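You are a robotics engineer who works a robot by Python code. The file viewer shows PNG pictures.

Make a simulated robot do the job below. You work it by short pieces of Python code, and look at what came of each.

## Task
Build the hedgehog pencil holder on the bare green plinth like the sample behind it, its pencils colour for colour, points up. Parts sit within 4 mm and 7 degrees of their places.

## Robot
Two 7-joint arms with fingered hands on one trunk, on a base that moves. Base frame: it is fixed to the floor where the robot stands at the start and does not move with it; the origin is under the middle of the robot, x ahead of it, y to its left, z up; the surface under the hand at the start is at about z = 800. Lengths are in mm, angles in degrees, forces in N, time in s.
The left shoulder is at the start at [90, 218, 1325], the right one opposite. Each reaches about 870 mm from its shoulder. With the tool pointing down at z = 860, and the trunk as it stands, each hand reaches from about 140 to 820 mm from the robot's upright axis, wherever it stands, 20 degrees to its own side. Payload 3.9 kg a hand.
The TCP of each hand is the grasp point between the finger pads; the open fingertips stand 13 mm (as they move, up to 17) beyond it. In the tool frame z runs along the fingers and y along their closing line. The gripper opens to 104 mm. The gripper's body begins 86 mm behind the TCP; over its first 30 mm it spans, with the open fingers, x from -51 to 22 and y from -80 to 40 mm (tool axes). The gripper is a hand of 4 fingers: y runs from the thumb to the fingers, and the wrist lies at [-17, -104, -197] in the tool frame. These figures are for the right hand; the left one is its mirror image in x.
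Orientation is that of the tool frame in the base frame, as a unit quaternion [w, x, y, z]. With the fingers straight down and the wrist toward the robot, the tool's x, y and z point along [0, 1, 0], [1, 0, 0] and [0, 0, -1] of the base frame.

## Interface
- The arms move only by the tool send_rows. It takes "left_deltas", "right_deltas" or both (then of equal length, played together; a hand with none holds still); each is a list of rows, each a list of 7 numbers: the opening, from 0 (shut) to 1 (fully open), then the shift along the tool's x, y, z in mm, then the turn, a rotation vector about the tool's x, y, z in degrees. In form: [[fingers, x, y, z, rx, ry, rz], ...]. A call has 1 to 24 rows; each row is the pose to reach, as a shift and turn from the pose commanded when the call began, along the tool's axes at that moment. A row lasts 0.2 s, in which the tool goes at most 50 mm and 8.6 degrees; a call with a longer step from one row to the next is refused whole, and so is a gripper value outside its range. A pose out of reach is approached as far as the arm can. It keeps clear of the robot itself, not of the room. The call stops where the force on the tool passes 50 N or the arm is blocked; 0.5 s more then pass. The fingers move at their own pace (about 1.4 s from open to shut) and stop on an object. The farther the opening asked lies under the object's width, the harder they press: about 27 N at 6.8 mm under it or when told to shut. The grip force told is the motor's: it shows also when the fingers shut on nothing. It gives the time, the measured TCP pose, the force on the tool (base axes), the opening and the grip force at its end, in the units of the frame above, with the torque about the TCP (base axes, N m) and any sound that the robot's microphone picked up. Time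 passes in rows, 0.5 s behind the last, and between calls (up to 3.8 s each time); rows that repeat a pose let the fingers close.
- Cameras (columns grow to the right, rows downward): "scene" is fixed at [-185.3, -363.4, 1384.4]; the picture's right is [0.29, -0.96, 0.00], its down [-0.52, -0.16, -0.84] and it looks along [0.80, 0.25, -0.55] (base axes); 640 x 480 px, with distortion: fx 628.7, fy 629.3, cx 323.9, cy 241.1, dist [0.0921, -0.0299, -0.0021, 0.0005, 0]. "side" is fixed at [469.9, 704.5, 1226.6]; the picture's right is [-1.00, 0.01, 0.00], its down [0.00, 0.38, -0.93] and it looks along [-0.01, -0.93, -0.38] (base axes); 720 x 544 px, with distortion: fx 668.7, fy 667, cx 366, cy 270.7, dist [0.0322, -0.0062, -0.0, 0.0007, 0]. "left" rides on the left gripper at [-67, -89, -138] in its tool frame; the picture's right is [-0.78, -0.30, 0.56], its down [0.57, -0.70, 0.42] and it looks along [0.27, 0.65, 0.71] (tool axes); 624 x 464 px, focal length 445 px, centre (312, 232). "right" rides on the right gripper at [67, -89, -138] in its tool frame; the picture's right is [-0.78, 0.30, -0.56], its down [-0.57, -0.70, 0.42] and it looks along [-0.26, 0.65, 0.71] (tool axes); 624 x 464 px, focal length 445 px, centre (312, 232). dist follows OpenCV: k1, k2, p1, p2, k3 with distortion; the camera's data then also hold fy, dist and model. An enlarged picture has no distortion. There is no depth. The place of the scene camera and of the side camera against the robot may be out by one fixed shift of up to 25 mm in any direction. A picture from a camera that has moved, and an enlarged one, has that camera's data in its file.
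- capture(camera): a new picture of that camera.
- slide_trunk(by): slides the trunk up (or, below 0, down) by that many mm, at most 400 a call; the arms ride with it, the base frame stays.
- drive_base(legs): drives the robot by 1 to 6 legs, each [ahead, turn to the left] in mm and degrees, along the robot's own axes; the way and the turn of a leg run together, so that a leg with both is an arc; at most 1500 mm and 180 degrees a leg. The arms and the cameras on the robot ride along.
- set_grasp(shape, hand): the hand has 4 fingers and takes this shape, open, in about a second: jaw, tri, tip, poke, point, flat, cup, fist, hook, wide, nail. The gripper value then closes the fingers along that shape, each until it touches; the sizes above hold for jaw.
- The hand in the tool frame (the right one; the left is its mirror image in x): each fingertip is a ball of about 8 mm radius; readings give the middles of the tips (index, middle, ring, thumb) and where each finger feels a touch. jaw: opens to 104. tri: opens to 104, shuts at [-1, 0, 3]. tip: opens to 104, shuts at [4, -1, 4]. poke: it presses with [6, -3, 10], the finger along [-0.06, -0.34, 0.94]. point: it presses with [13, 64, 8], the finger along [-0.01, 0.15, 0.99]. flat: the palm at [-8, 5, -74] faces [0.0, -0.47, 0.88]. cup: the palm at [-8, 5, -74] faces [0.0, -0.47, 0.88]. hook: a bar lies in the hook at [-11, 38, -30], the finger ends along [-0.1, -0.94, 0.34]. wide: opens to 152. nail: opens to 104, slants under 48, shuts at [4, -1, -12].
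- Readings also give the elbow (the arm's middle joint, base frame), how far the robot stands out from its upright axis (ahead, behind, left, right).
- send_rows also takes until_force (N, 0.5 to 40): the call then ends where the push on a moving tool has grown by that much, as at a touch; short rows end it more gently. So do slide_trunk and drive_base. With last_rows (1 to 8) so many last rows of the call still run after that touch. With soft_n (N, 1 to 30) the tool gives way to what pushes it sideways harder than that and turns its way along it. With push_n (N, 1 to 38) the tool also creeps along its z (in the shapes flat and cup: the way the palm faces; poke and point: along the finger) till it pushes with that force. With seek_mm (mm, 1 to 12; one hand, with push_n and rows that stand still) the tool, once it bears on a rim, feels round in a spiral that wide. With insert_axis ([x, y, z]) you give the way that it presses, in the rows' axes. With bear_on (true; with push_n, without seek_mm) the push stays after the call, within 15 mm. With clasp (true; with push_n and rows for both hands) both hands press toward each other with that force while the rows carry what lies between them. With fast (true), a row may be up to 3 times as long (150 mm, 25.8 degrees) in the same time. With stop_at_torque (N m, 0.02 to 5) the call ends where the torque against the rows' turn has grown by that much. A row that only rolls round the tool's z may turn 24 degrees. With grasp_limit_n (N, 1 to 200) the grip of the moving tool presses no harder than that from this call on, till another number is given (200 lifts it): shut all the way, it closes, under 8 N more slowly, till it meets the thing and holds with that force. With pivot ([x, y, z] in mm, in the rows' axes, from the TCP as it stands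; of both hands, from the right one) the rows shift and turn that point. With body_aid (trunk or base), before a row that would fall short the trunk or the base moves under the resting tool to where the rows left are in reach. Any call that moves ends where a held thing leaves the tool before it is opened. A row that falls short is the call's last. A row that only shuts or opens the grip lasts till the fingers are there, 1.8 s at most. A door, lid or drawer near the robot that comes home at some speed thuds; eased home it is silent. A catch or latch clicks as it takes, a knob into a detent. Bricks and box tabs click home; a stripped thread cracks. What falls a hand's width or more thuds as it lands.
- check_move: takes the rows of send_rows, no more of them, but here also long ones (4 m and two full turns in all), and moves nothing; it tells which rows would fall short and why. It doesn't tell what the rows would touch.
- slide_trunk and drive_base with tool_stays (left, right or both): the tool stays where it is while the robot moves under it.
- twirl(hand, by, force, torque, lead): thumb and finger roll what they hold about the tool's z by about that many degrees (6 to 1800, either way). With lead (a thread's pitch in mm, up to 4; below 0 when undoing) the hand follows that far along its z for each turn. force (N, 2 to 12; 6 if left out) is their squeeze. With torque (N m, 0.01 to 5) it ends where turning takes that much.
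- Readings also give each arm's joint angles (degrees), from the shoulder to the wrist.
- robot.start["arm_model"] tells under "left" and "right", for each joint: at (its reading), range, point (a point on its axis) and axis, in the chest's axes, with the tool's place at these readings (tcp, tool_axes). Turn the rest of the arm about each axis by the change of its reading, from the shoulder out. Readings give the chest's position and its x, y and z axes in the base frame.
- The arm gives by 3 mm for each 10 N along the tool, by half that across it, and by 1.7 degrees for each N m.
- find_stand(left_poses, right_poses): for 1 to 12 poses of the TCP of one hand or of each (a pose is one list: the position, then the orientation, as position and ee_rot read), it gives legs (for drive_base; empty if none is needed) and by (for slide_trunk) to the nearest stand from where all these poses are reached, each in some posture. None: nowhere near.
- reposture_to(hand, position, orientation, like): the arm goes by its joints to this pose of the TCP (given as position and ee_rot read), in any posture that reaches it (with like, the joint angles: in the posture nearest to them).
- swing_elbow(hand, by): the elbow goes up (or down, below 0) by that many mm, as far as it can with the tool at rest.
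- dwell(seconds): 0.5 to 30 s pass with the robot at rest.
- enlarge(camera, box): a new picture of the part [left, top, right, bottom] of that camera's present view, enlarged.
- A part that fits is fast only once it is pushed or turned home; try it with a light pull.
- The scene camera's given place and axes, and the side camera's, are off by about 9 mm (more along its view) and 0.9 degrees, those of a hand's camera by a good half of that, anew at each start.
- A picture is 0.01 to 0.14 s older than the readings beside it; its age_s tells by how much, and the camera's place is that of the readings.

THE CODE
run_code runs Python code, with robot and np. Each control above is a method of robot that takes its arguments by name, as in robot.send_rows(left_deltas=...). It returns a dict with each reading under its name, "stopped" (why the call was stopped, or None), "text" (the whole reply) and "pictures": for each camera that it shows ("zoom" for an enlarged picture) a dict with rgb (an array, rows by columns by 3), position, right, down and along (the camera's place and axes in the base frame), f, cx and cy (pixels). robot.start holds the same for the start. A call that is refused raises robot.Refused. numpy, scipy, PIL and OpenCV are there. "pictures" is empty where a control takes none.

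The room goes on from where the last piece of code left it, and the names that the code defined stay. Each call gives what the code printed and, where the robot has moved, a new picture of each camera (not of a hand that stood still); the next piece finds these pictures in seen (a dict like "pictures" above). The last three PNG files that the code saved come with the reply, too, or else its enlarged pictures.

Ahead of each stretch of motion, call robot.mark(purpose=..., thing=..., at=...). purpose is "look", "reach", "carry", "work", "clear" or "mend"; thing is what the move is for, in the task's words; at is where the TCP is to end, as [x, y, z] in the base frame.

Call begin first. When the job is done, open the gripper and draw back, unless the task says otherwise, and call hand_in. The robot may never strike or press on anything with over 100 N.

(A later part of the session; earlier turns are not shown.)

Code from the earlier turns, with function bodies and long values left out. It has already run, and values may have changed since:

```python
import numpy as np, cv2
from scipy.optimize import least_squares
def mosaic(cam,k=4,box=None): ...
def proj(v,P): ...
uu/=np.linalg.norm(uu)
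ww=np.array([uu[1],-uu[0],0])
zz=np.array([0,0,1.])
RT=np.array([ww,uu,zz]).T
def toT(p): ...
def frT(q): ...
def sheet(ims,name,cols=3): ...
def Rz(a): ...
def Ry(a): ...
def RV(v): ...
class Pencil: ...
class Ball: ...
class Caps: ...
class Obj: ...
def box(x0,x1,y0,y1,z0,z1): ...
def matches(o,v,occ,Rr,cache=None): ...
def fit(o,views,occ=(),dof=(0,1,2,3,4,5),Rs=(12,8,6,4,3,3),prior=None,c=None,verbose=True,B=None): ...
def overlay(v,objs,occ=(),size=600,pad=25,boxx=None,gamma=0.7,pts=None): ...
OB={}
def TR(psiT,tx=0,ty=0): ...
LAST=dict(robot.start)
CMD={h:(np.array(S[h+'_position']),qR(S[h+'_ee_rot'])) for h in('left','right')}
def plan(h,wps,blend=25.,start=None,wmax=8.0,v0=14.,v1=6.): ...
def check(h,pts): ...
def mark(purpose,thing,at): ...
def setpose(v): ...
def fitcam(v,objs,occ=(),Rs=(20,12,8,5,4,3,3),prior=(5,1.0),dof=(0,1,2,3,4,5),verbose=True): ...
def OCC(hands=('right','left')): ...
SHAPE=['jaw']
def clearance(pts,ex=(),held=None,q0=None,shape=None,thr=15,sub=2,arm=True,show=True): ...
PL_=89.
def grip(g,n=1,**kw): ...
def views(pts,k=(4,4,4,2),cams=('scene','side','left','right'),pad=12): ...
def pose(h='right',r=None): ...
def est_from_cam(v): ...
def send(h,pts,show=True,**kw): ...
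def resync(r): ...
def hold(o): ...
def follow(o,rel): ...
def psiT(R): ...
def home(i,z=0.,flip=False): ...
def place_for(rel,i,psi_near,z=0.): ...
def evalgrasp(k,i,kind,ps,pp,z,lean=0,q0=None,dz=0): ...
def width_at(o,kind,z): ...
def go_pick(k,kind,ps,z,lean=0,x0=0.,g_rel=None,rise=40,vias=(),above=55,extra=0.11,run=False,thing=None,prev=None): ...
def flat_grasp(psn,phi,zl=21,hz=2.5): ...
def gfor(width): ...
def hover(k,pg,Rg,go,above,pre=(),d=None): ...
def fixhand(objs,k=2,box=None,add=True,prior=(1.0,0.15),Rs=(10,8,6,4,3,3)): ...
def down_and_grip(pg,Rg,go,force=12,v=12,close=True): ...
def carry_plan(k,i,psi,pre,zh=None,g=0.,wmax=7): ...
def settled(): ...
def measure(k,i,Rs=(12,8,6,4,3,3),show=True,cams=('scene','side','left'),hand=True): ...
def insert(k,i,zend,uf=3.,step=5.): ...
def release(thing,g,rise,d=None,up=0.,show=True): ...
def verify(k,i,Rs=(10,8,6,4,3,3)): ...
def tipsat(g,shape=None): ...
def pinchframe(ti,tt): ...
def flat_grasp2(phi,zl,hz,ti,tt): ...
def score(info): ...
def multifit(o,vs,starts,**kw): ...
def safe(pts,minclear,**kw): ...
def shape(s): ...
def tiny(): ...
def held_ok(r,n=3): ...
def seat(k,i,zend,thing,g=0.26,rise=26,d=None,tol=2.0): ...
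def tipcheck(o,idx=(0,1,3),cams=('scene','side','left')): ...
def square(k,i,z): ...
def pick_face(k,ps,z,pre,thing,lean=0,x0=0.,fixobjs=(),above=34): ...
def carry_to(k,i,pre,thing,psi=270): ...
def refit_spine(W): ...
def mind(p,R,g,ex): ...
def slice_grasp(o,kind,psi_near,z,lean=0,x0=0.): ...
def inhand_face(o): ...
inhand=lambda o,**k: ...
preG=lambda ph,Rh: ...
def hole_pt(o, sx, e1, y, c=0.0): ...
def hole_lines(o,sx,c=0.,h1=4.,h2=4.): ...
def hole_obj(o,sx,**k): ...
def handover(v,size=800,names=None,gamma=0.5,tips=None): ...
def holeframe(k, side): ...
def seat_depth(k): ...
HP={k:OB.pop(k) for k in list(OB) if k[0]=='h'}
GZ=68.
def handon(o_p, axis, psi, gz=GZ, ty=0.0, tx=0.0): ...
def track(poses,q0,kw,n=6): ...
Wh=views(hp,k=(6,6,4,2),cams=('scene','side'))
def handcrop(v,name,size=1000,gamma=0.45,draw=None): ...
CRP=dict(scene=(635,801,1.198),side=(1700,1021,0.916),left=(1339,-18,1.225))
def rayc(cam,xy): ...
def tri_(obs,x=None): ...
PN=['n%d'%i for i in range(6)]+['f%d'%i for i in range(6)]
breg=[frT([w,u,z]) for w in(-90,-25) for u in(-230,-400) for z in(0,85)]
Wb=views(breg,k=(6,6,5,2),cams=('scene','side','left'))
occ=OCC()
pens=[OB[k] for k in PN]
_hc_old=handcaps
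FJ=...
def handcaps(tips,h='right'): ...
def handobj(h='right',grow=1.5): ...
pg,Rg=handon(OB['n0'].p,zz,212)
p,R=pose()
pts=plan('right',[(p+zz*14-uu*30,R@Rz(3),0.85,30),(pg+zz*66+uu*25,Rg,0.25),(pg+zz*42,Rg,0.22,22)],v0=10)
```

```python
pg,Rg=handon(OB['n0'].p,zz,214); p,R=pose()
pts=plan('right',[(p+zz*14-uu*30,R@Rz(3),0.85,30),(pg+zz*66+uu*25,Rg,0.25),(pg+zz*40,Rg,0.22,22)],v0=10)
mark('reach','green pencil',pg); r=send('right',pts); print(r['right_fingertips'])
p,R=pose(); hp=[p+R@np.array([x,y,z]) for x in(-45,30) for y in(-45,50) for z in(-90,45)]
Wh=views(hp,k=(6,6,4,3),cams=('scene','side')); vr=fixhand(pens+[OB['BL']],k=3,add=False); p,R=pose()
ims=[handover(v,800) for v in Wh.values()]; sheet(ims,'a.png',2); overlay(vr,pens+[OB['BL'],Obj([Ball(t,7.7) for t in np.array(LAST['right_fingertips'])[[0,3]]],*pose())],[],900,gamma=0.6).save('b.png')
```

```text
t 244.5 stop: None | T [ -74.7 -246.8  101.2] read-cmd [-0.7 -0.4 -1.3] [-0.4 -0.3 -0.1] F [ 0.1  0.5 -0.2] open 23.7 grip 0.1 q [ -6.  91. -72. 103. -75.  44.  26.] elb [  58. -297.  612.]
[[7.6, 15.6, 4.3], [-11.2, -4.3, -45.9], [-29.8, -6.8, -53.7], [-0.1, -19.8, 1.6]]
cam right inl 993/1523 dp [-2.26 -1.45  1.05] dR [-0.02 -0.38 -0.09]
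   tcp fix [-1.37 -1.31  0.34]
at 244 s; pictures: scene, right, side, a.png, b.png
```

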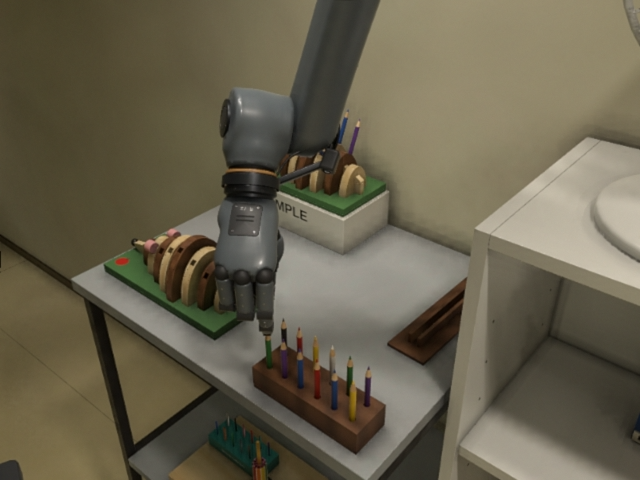

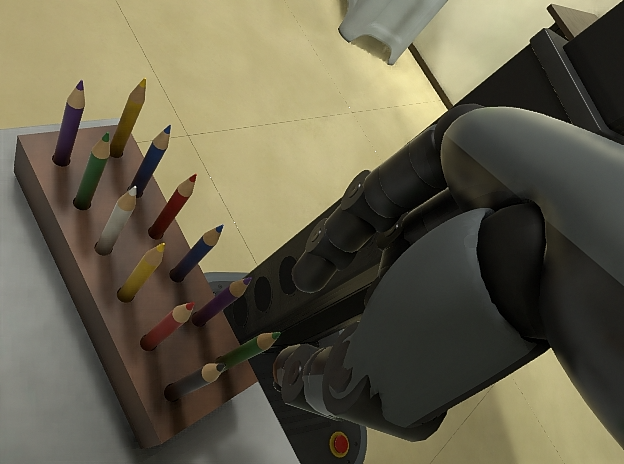

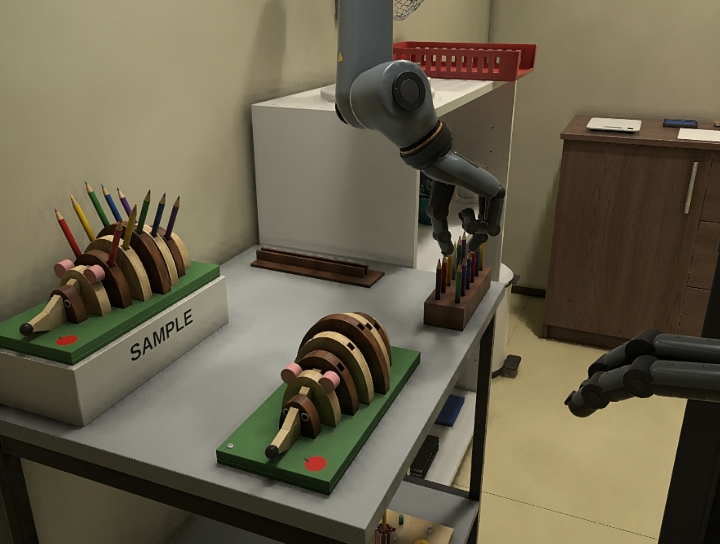

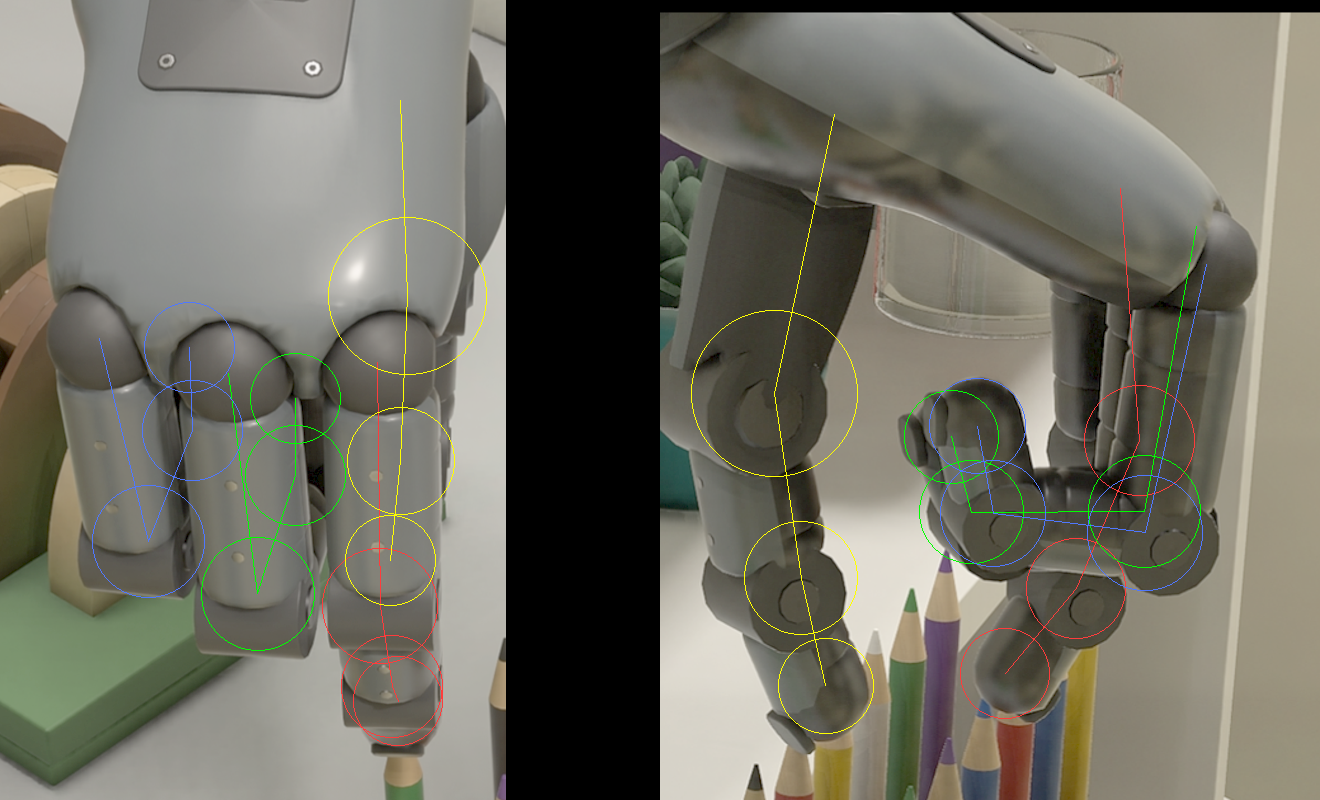

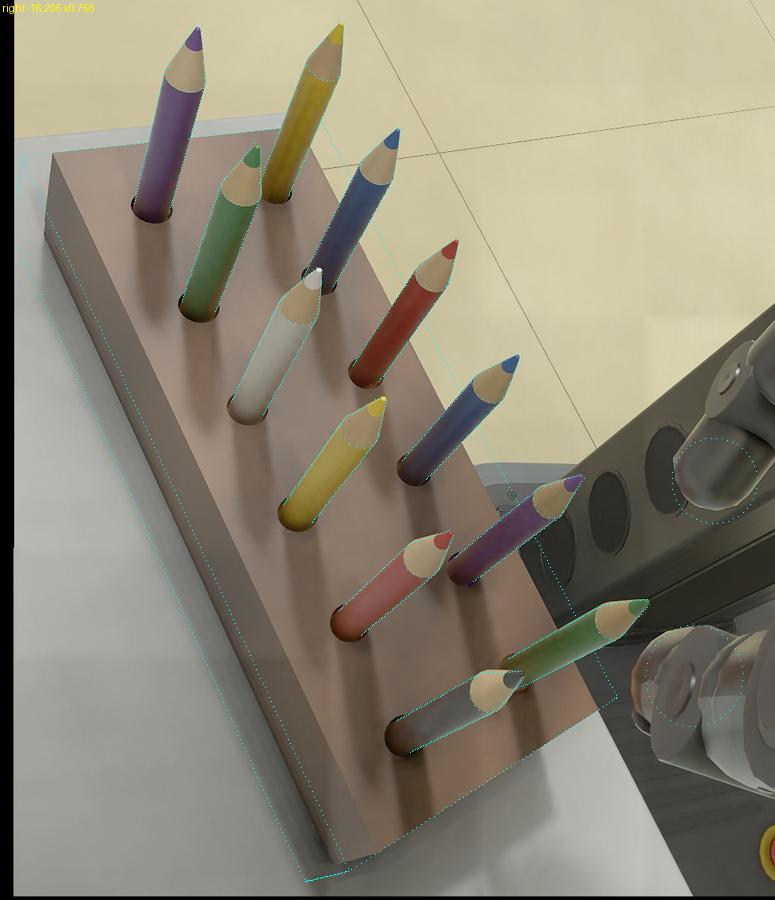

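```python
TI,TT=np.array([7.6,9.3,4.0]),np.array([0.1,-11.3,2.2])
def handon(o_p,axis,psi,gz=GZ,ty=0.):
    mid,Rp=pinchframe(TI,TT); Rp=Rp@Ry(ty)      # pencil (butt direction = z) in the tool frame
    R0=TR(psi); z0=R0@Rp[:,2]; z1=-np.asarray(axis); c=np.cross(z0,z1); s=np.linalg.norm(c)
    R=(RV(c/s*np.degrees(np.arctan2(s,z0@z1))) if s>1e-9 else np.eye(3))@R0
    return o_p+np.asarray(axis)*gz-R@mid,R
# block outline
bl=OB['BL']; print(bl.parts[0].poly,bl.parts[0].lo,bl.parts[0].hi,toT(bl.p))
Wb=views(breg,k=(4,4,5,2),cams=('scene','side')); Wb['right']=vr; occ=[o for o in OCC() if o is not bl]
x=np.array([-86,-30,-397,-233,18.6])
def mkbl(x): return Obj([box(x[0]+58,x[1]+58,x[2]+315,x[3]+315,-15.5,x[4])],frT([-58,-315,0]),RT.copy(),rad=120)
for Rr in(16,12,8,5,4,3):
    o=mkbl(x); rows=[];rhs=[];ws=[]
    for v in Wb.values():
        m=matches(o,v,occ,Rr); Q=m[0]; uv=proj(v,o.W(Q)); d=((m[1]-uv)*m[2]).sum(1); Qt=toT(o.W(Q)); J=[]
        for j,ax in enumerate((0,0,1,1,2)): J.append(((proj(v,o.W(Q+np.eye(3)[ax]))-uv)*m[2]).sum(1)*(np.abs(Qt[:,ax]-x[j])<0.01))
        rows.append(np.array(J).T); rhs.append(d); ws.append(m[3]*(Qt[:,2]>-15))
    A=np.concatenate(rows); b_=np.concatenate(rhs); w_=np.sqrt(np.concatenate(ws)); s=least_squares(lambda y:(A@y-b_)*w_,np.zeros(5),loss='cauchy',f_scale=max(.6,Rr/5)); x=x+s.x
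print(x.round(2)); OB['BL']=mkbl(x)
fitcam(vr,pens+[OB['BL']],OCC(),Rs=(4,3,3),prior=(1,0.15)); est_from_cam(vr); CMD['right']=pose()
sheet([overlay(v,[OB['BL']],OCC(),600,gamma=0.6) for v in Wb.values()],'a.png',3)
FJ[0.22]=dict(i=[(12,31.3,-81),(11,38,-36),(9.5,27,-10)],t=[(7,-22,-97),(4,-30,-50),(2,-22,-17.5)])
for psi in(210,214,218):
    pg,Rg=handon(OB['n0'].p,zz,psi); print(psi,end=' '); clearance([(pg+zz*30,Rg,0.235),(pg+zz*15,Rg,0.235),(pg,Rg,0.235)],thr=14,arm=False)
print((pg-pose()[0])@RT)
```

```text
[[ -92. -397.]
 [ -24. -397.]
 [ -24. -233.]
 [ -92. -233.]] -15.5 18.6 [0. 0. 0.]
[ -86.18  -30.08 -397.38 -232.92   18.3 ]
cam right inl 1267/1521 dp [ 0.42  0.15 -0.04] dR [-0.06  0.09 -0.05]
210 clear: [(3.8, 'n0', 't2', 2), (4.0, 'f0', 'thub2', 2), (7.5, 'n1', 'i2', 2)] 
214 clear: [(3.8, 'n0', 't2', 2), (5.6, 'f0', 'thub2', 2), (6.2, 'n1', 'i2', 2)] 
218 clear: [(3.8, 'n0', 't2', 2), (5.0, 'n1', 'i2', 2), (7.2, 'f0', 'thub2', 2)] 
[  0.59   0.65 -39.99]
at 244 s; pictures: a.png
```

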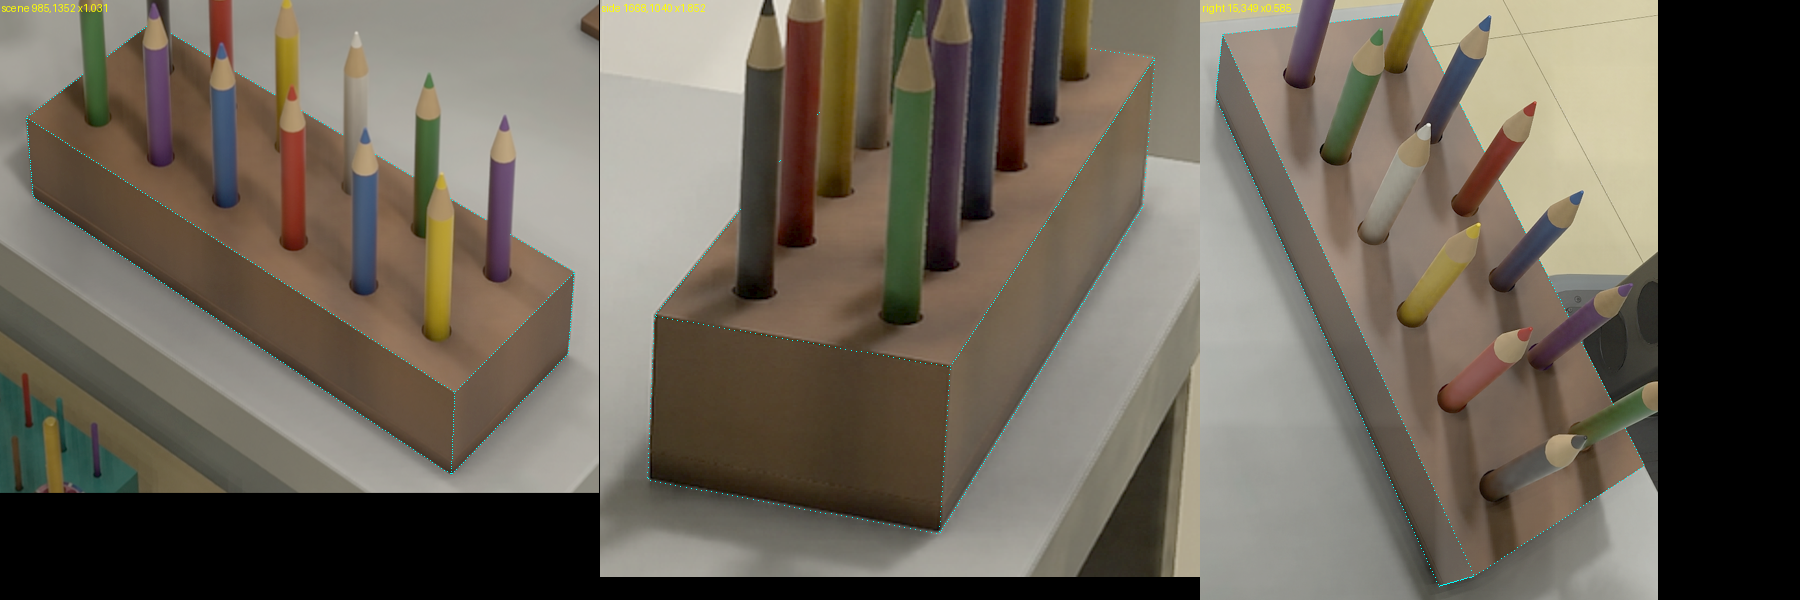

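```python
pg,Rg=handon(OB['n0'].p,zz,214)
def descend(pg,Rg,go=0.22,d=None,v=13):
    d=zz if d is None else d; h=(pose()[0]-pg)@d
    pts=plan('right',[(pg+d*(h-11),Rg,go,v),(pg,Rg,go,v)],v0=8,v1=4,blend=4); pts=[(p,R,go) for p,R,g in pts]
    return send('right',pts,until_force=3)
r=descend(pg,Rg); print(r['right_fingertips'])
def pinchview(o,name='a.png',fix=True):
    if fix: v=fixhand([x for x in pens if x is not o and toT(x.p)[1]<-230]+[OB['BL']],k=3,add=False,prior=(1,0.15))
    else: v=setpose(mosaic('right',3))
    p,R=pose(); print('   pencil grip pt in tool',(R.T@(o.W([0,0,GZ])-p)).round(1),'axis',(R.T@-o.R[:,2]).round(3))
    reg=[p+R@np.array([x,y,z]) for x in(-15,20) for y in(-30,30) for z in(-25,25)]
    W=views(reg,k=(6,6,4,3),cams=('scene','side')); W['right']=v; bb=Obj([Ball(t,7.5) for t in np.array(LAST['right_fingertips'])[[0,3]]],p,R); ims=[]
    for v in W.values():
        uv=proj(v,reg); ims.append(overlay(v,[o,bb],[],620,boxx=np.r_[uv.min(0),uv.max(0)],gamma=0.5))
    sheet(ims,name,3); return W
W_=pinchview(OB['n0'])
```

```text
t 246.6 stop: None | T [ -75.  -247.1   61.7] read-cmd [0.4 0.2 0.7] [ 0.3  0.4 -0. ] F [ 0.3 -0.7 -0.3] open 23.1 grip 0.1 q [ -3.  82. -72.  92. -74.  51.  23.] elb [  51. -291.  565.]
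[[7.5, 17.4, 4.3], [-11.2, -4.3, -45.9], [-29.8, -6.8, -53.7], [0.3, -19.7, 3.3]]
cam right inl 1102/1357 dp [ 0.68 -0.23  0.66] dR [ 0.26  0.11 -0.09]
   tcp fix [0.42 0.54 0.87]
   pencil grip pt in tool [ 4.1 -0.4  4.1] axis [-0.02 -0.08  1.  ]
at 247 s; pictures: scene, right, side, a.png
```

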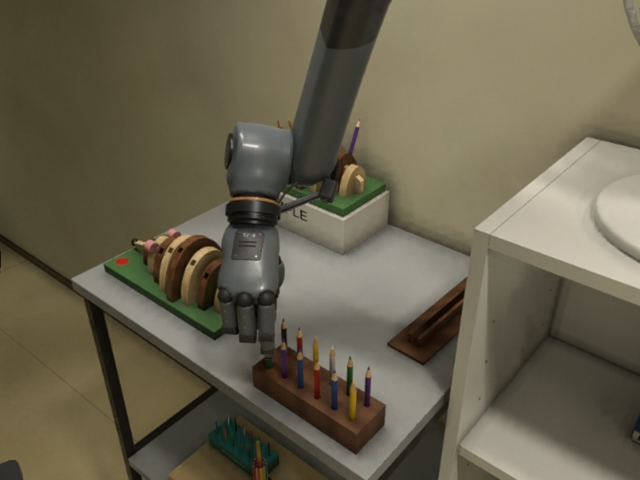

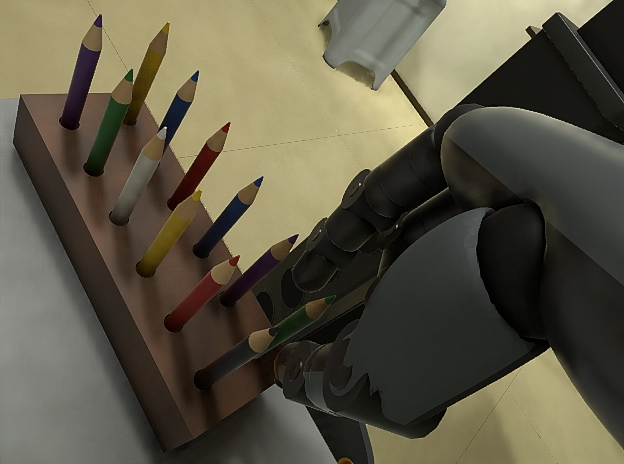

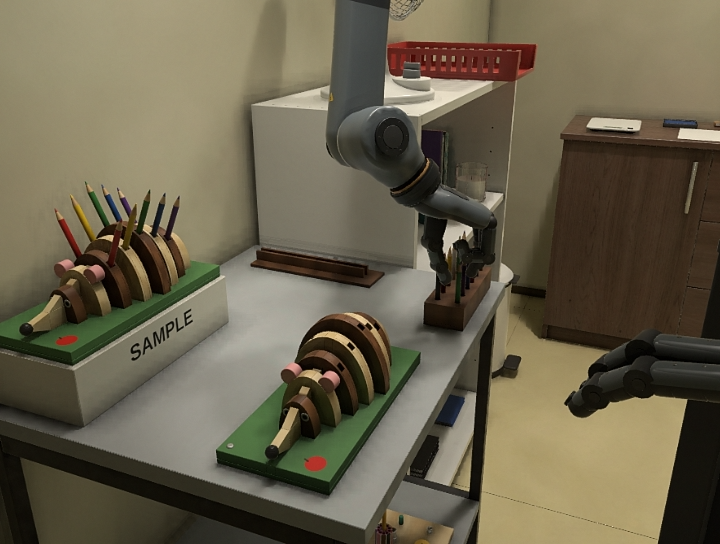

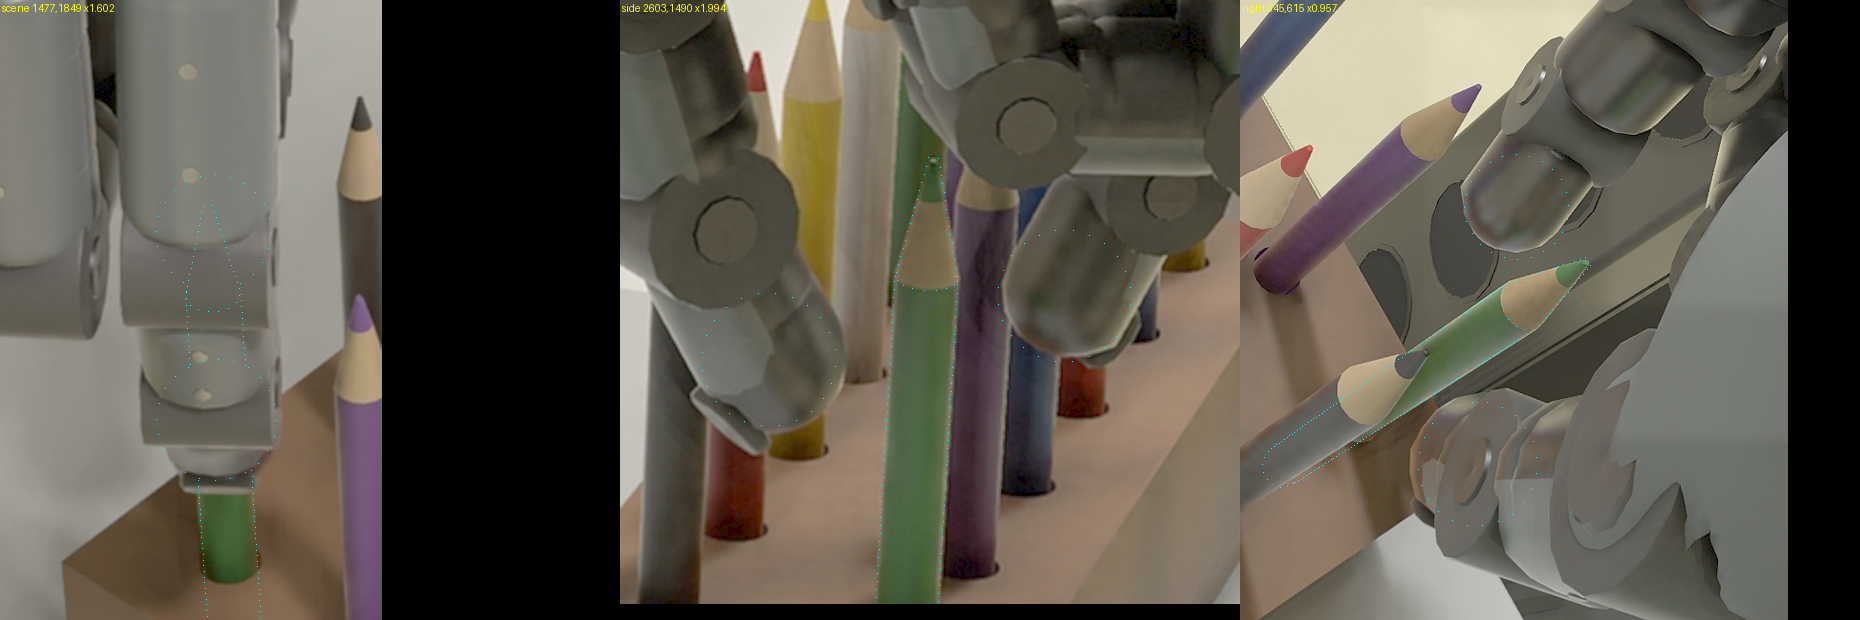

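```python
r=grip(0.0,1,grasp_limit_n=6)
o=OB['n0']; W_=pinchview(o); fit(o,W_.values(),OCC(),dof=(0,1,2,3,4),Rs=(8,6,4,3,3),c=[0,0,55],prior=(1.5,2)); p,R=pose(); print((R.T@(o.W([0,0,GZ])-p)).round(1),(R.T@-o.R[:,2]).round(3),np.degrees(o.R[:,2]@RT)[:2].round(2))
```

```text
t 248.3 stop: None | T [ -74.6 -246.6   62.6] read-cmd [ 0.1 -0.4 -0.3] [-0.2  0.1 -0.1] F [0.  0.  0.2] open 0.0 grip 6.2 q [ -3.  82. -72.  92. -74.  51.  23.] elb [  51. -291.  565.]
    right_touch : [[5.8, 2.2, 4.0], None, None, [2.2, -2.7, 3.3]]
   tips [[7.3, 3.8, 4.5], [-11.1, -3.4, -50.9], [-29.4, -7.0, -58.6], [-1.4, -8.4, 2.9]]
cam right inl 1116/1371 dp [-0.24 -0.29 -0.3 ] dR [-0.02 -0.02 -0.01]
   tcp fix [-0.19 -0.33 -0.35]
   pencil grip pt in tool [ 3.9 -0.7  3.7] axis [-0.02 -0.08  1.  ]
fit inliers ['24/28', '44/51', '20/26']
[3.1 0.7 4.7] [-0.02 -0.11  0.99] [-1.59 -0.75]
at 248 s; pictures: scene, right, side, a.png
```

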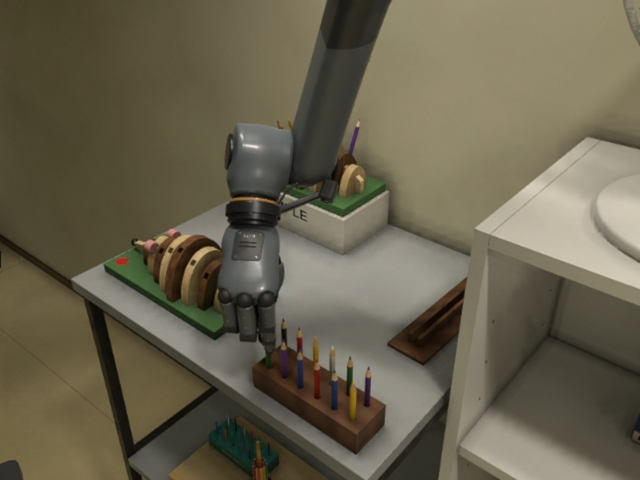

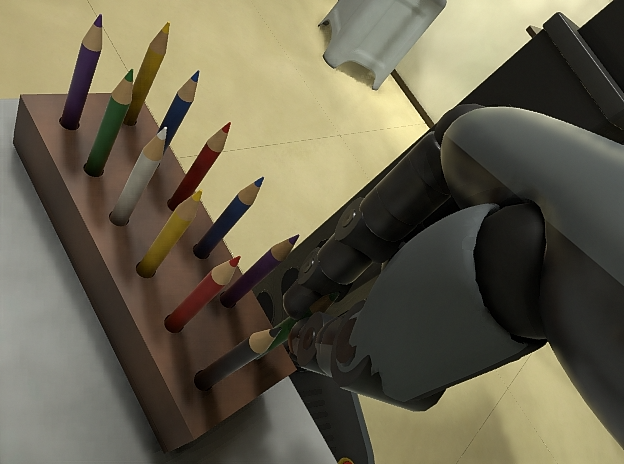

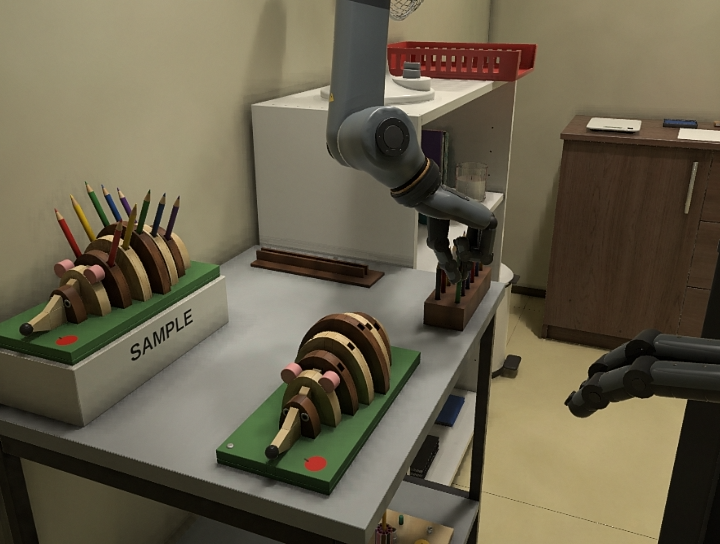

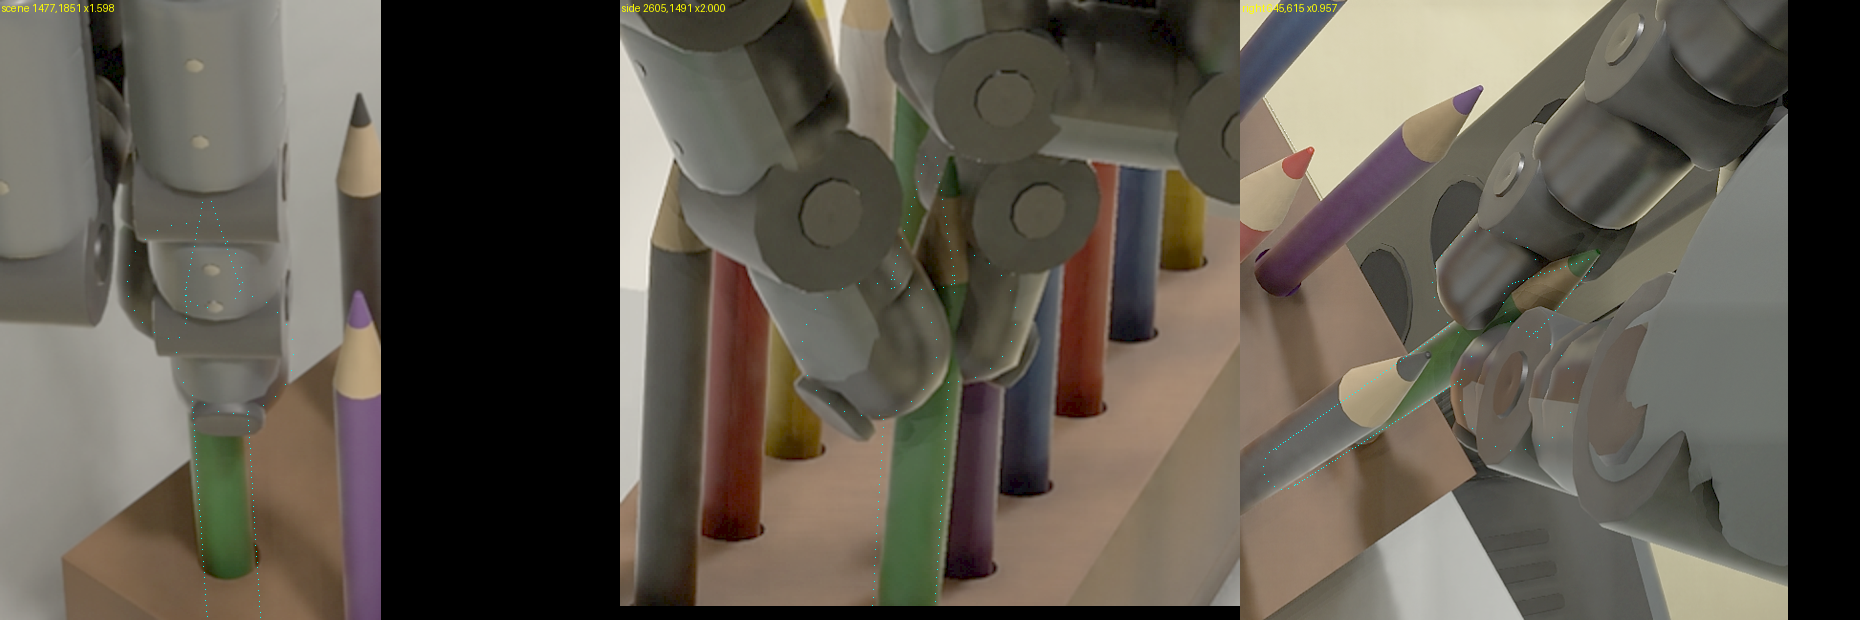

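```python
p,R=pose(); reg=[p+R@np.array([x,y,z]) for x in(-10,15) for y in(-20,20) for z in(-25,25)]
W_=views(reg,k=(6,6,4,6),cams=('scene','side','right'))
ims=[]
for v in W_.values():
    uv=proj(v,reg); ims.append(overlay(v,[o],OCC(),900,boxx=np.r_[uv.min(0),uv.max(0)],gamma=0.45))
sheet(ims[1:],'a.png',2)
print(W_['right']['reading']['right_fingertips'],W_['right']['reading'].get('right_touch'))
```

```text
Traceback (most recent call last):
  File "code118", line 7, in <module>
    print(W_['right']['reading']['right_fingertips'],W_['right']['reading'].get('right_touch'))
          ~~~~~~~~~~~~~~~~~~~~~~^^^^^^^^^^^^^^^^^^^^
KeyError: 'right_fingertips'
at 248 s; pictures: a.png
```

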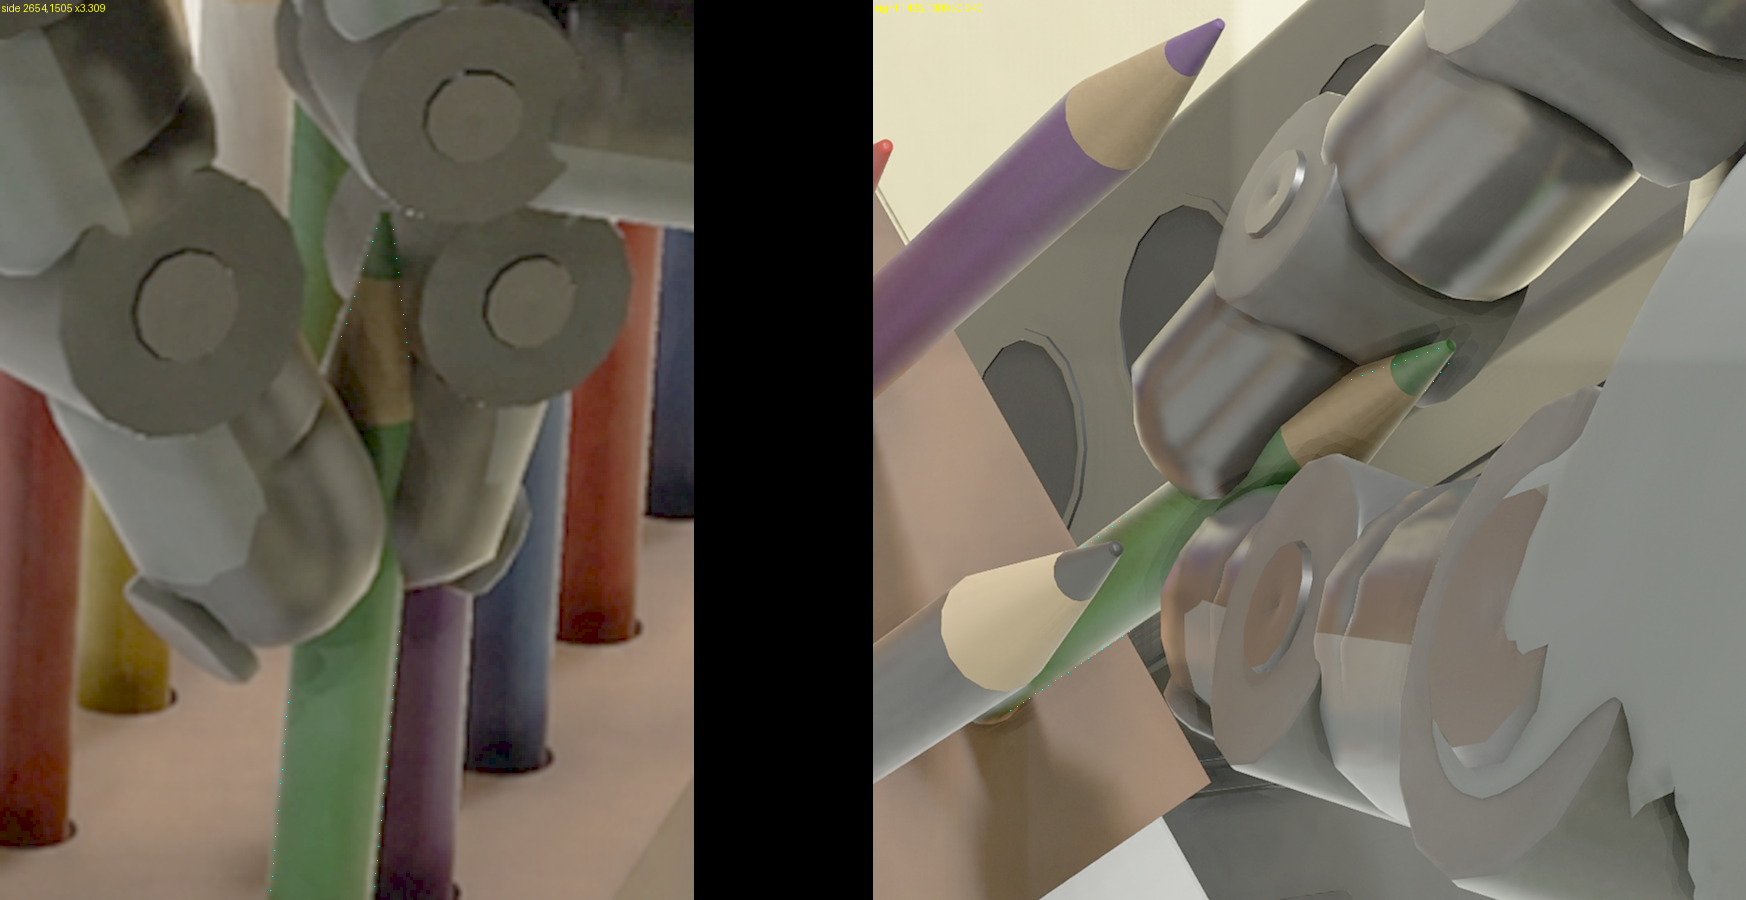

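```python
rel=hold(o); p,R=pose(); mH,H=holeframe('G',-1)
mark('carry','green pencil',handon(HP['hGn'].p,H[:,2],185)[0])
pts=plan('right',[(p+zz*20,R,0.,9)],v0=5,v1=6); r=send('right',pts); follow(o,rel); print(r['right_fingertips'])
def penfit(o,W,Rs=(10,8,6,4,3,3),prior=(2,3),show=True):
    inf=fit(o,W.values(),OCC(),dof=(0,1,2,3,4),Rs=Rs,c=[0,0,GZ],prior=prior,verbose=False,B=o.R.copy()); p,R=pose()
    if show: print('   pen',inf,'in tool',(R.T@(o.W([0,0,GZ])-p)).round(1),'axis deg',np.degrees(R.T@-o.R[:,2])[:2].round(1),'world',np.degrees(o.R[:,2]@RT)[:2].round(1))
    return inf
W_=pinchview(o); penfit(o,W_)
```

```text
t 249.3 stop: None | T [ -74.8 -246.8   82.2] read-cmd [-1.2  1.2 -0.8] [-0.2 -0.   0. ] F [-0.1 -0.2  0.2] open 0.0 grip 6.4 q [ -4.  86. -72.  96. -74.  51.  24.] elb [  56. -293.  585.]
    right_touch : [[6.0, 3.3, 3.9], None, None, [2.8, -2.8, 3.6]]
[[7.3, 3.8, 4.5], [-10.8, -2.4, -56.4], [-30.2, -5.7, -63.2], [-1.4, -8.4, 2.9]]
cam right inl 1147/1402 dp [-0.69  0.48 -0.01] dR [ 0.03 -0.05 -0.  ]
   tcp fix [-0.57  0.55 -0.12]
   pencil grip pt in tool [3.9 0.5 4.6] axis [-0.02 -0.1   0.99]
   pen ['36/58', '66/79', '35/55'] in tool [3.3 0.4 4.5] axis deg [-1.  -5.3] world [-1.  -0.3]
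at 249 s; pictures: scene, right, side, a.png
```

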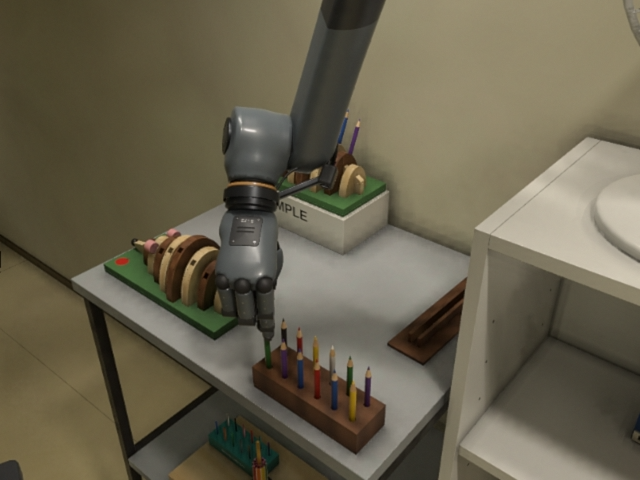

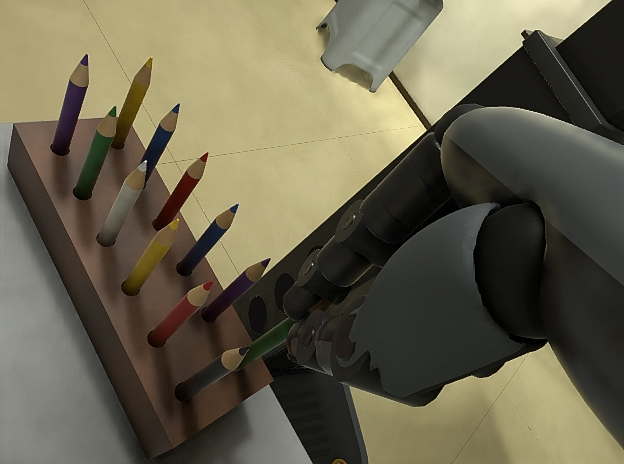

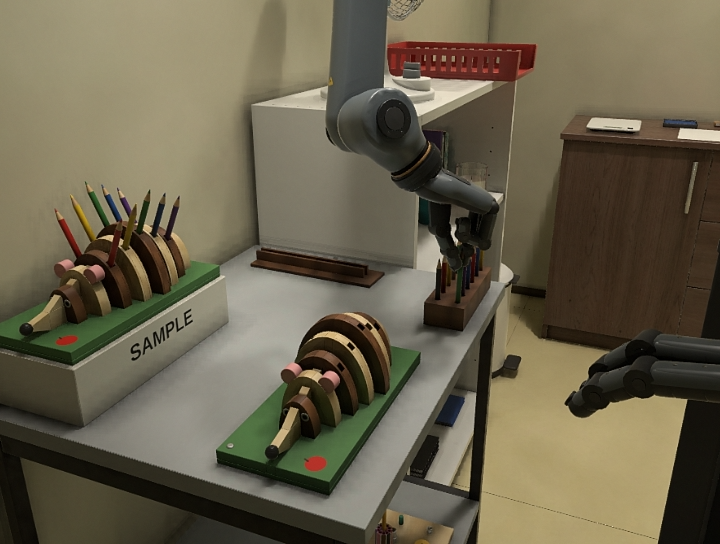

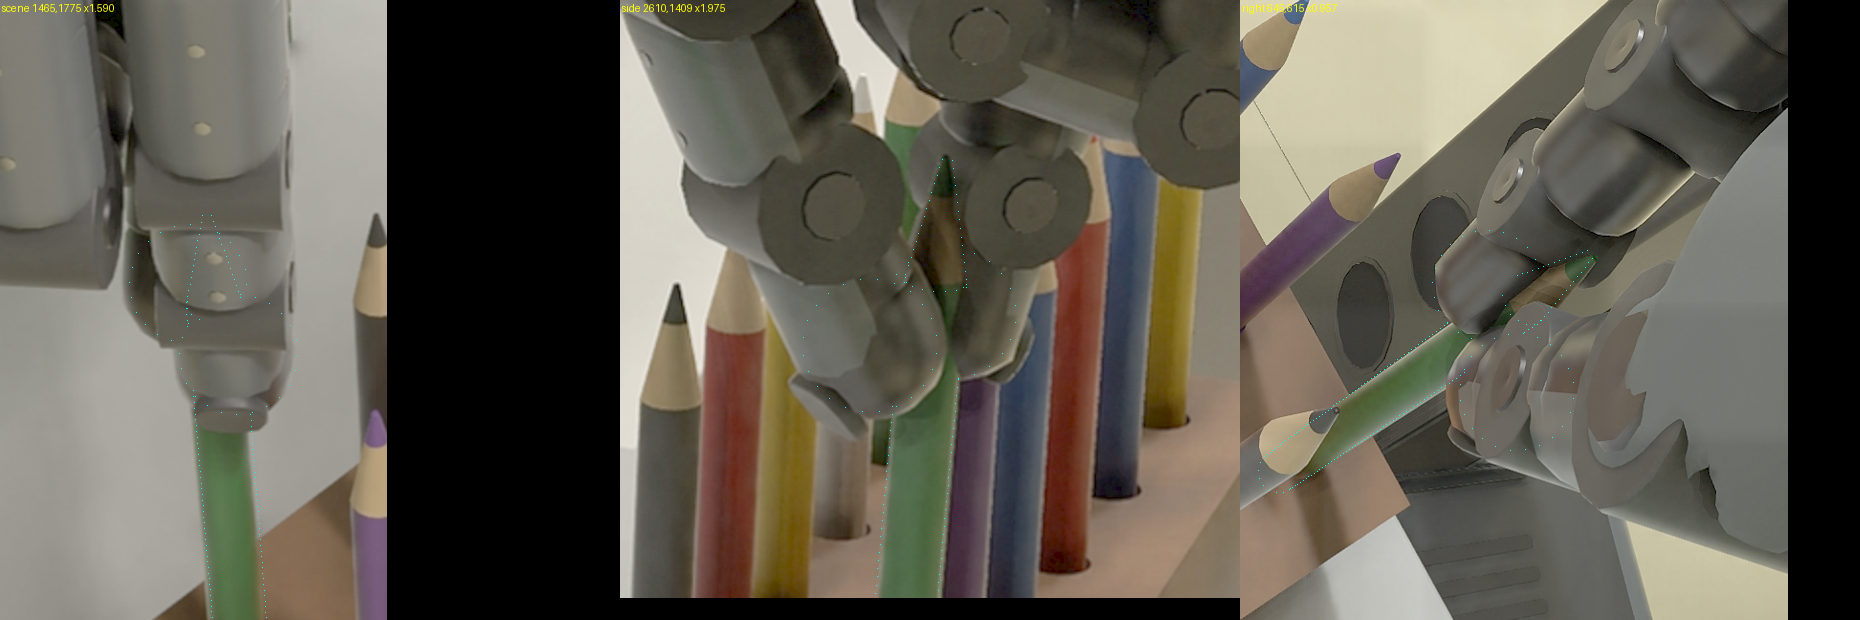

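```python
def align(R0,relR,axis):
    z0=R0@relR[:,2]; z1=np.asarray(axis); c=np.cross(z0,z1); s=np.linalg.norm(c)
    return (RV(c/s*np.degrees(np.arctan2(s,z0@z1))) if s>1e-9 else np.eye(3))@R0
def pen_target(k,side,R0,rel,h,e1=0.,e2=0.,axis=None):
    m,H=holeframe(k,side); R=align(R0,rel[1],H[:,2] if axis is None else axis)
    return m+H@np.array([e1,e2,h])-R@rel[0],R
def penstate(o,k,side,txt=''):
    m,H=holeframe(k,side); q=H.T@(o.p-m); a=np.degrees(H.T@o.R[:,2])[:2]; print('   %s butt in hole frame (out, side, up)'%txt,q.round(2),'tilt',a.round(2)); return q,a
o=OB['n0']; rel=hold(o); p,R=pose(); mH,H=holeframe('G',-1); ph,Rh=pen_target('G',-1,TR(188),rel,8.)
wps=[(p+zz*22,R,0.,18),(p+zz*62+uu*40-ww*2,R,0.,40),(ph+H[:,2]*24-uu*22,Rh,0.,36),(ph+H[:,2]*14,Rh,0.,14),(ph,Rh,0.,10)]
pts=plan('right',wps,v0=8,wmax=7,blend=12); print(len(pts),check('right',pts)); clearance([(a,b,0.03) for a,b,g in pts[1:]],held=('n0',)+rel,thr=25)
print([toT(a+b@rel[0]).round(0).tolist() for a,b,g in pts]); tiny()
```

```text
13 every row is in reach
clear: [(7.5, 'G', 'HELD', 11), (22.0, 'BL', 'HELD', 0), (22.6, 'L2', 'HELD', 11), (23.7, 'L1', 'HELD', 11), (24.0, 'f0', 'HELD', 0)] margin 29 q [ 16.  84. -63. 108. -91.  51.  83.] elbT [  72. -236.  585.]
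[[-73.0, -249.0, 23.0], [-73.0, -241.0, 40.0], [-74.0, -219.0, 62.0], [-70.0, -190.0, 75.0], [-64.0, -163.0, 80.0], [-58.0, -137.0, 85.0], [-51.0, -111.0, 90.0], [-45.0, -86.0, 96.0], [-40.0, -64.0, 101.0], [-36.0, -48.0, 102.0], [-34.0, -35.0, 98.0], [-31.0, -28.0, 90.0], [-27.0, -28.0, 82.0]]
at 249 s; pictures: scene, side, a.png
```

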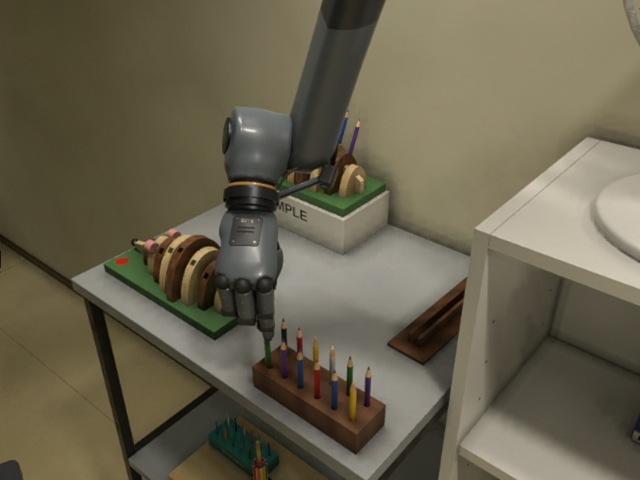

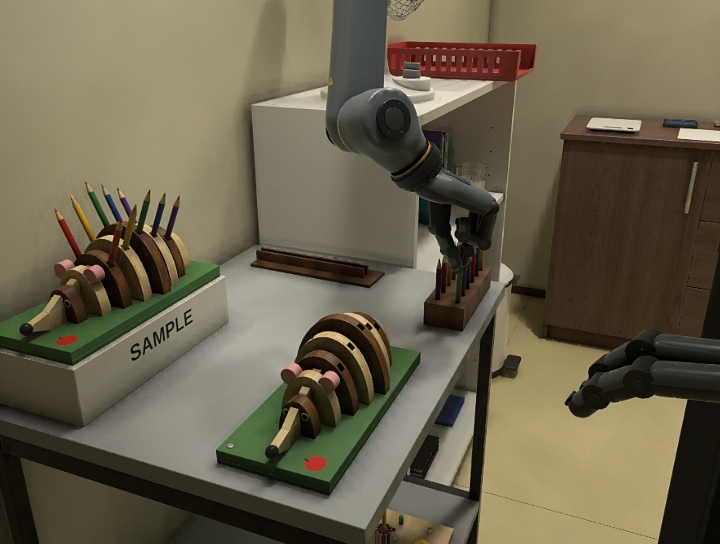

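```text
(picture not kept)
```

```python
ph,Rh=pen_target('G',-1,TR(188),rel,11.)
wps=[(p+zz*34,R,0.,18),(p+zz*66+uu*40-ww*2,R,0.,40),(ph+H[:,2]*23-uu*22,Rh,0.,36),(ph+H[:,2]*14,Rh,0.,14),(ph,Rh,0.,10)]
pts=plan('right',wps,v0=8,wmax=7,blend=10); print(len(pts),[toT(a+b@rel[0]).round(0).tolist() for a,b,g in pts[:4]])
r=send('right',pts); follow(o,rel); print(r['right_fingertips'])
def penviews(o,k,side):
    m,H=holeframe(k,side); reg=[o.W([0,0,z]) for z in(0,PL_)]+[m+np.array([a,b,c]) for a in(-22,22) for b in(-22,22) for c in(-22,10)]
    W=views(reg,k=(6,6,5,3),cams=('scene','side','left'),pad=6); W['right']=setpose(mosaic('right',3)); return W
def penshow(o,k,side,W,name='a.png',size=480,half=16):
    m,H=holeframe(k,side); occ=OCC(); ims=[]; ims2=[]
    for v in W.values():
        c=proj(v,(m+o.p)/2); s=half*v['f']/((m-v['p'])@v['R'][:,2]); ims.append(overlay(v,[o,OB[k]],occ,size,boxx=np.r_[c-s,c+s],gamma=0.55))
        uv=proj(v,[m,o.p,o.W([0,0,PL_])]); c=(uv.min(0)+uv.max(0))/2; s=(uv.max(0)-uv.min(0)).max()/2+s*0.7; ims2.append(overlay(v,[o],occ,size,boxx=np.r_[c-s,c+s],gamma=0.55))
    sheet(ims+ims2,name,len(ims))
W_=penviews(o,'G',-1); occ=OCC()
fitcam(W_['left'],settled(),occ,Rs=(4,3,3),prior=(0.3,0.05)); p0=pose()[0]
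fitcam(W_['right'],settled(),occ,Rs=(14,10,8,6,4,3,3),prior=(1,0.15)); est_from_cam(W_['right']); CMD['right']=pose(); follow(o,rel); print('tcp fix',((pose()[0]-p0)@RT).round(1))
penfit(o,W_,Rs=(20,14,10,8,6,4,3,3)); penstate(o,'G',-1); penshow(o,'G',-1,W_)
```

```text
14 [[-73.0, -249.0, 23.0], [-73.0, -248.0, 40.0], [-74.0, -235.0, 55.0], [-74.0, -209.0, 75.0]]
t 252.4 stop: None | T [-57.  -25.4 150.4] read-cmd [ 0.3  0.2 -2.3] [-0.1  0.3  0.1] F [0.  0.2 0.1] open 0.0 grip 6.1 q [ 15.  83. -62. 108. -91.  52.  82.] elb [  73. -238.  585.]
    right_touch : [[6.2, 3.1, 5.1], None, None, [2.0, -3.4, 3.6]]
[[7.3, 3.8, 4.5], [-10.8, -2.4, -56.4], [-30.2, -5.7, -63.2], [-1.4, -8.4, 2.9]]
cam left inl 515/2130 dp [-0.25  0.24  0.05] dR [ 0.04  0.02 -0.01]
cam right inl 1092/1663 dp [ 0.54 -0.2  -0.57] dR [0.23 0.24 0.  ]
tcp fix [-0.1  0.4 -0.2]
   pen ['54/91', '73/92', '71/88', '54/85'] in tool [3.5 0.1 2.7] axis deg [-1.9 -4.9] world [-22.4  -1.5]
    butt in hole frame (out, side, up) [ 0.85 -1.64 11.93] tilt [-0.81  1.01]
at 252 s; pictures: scene, right, side, a.png
```

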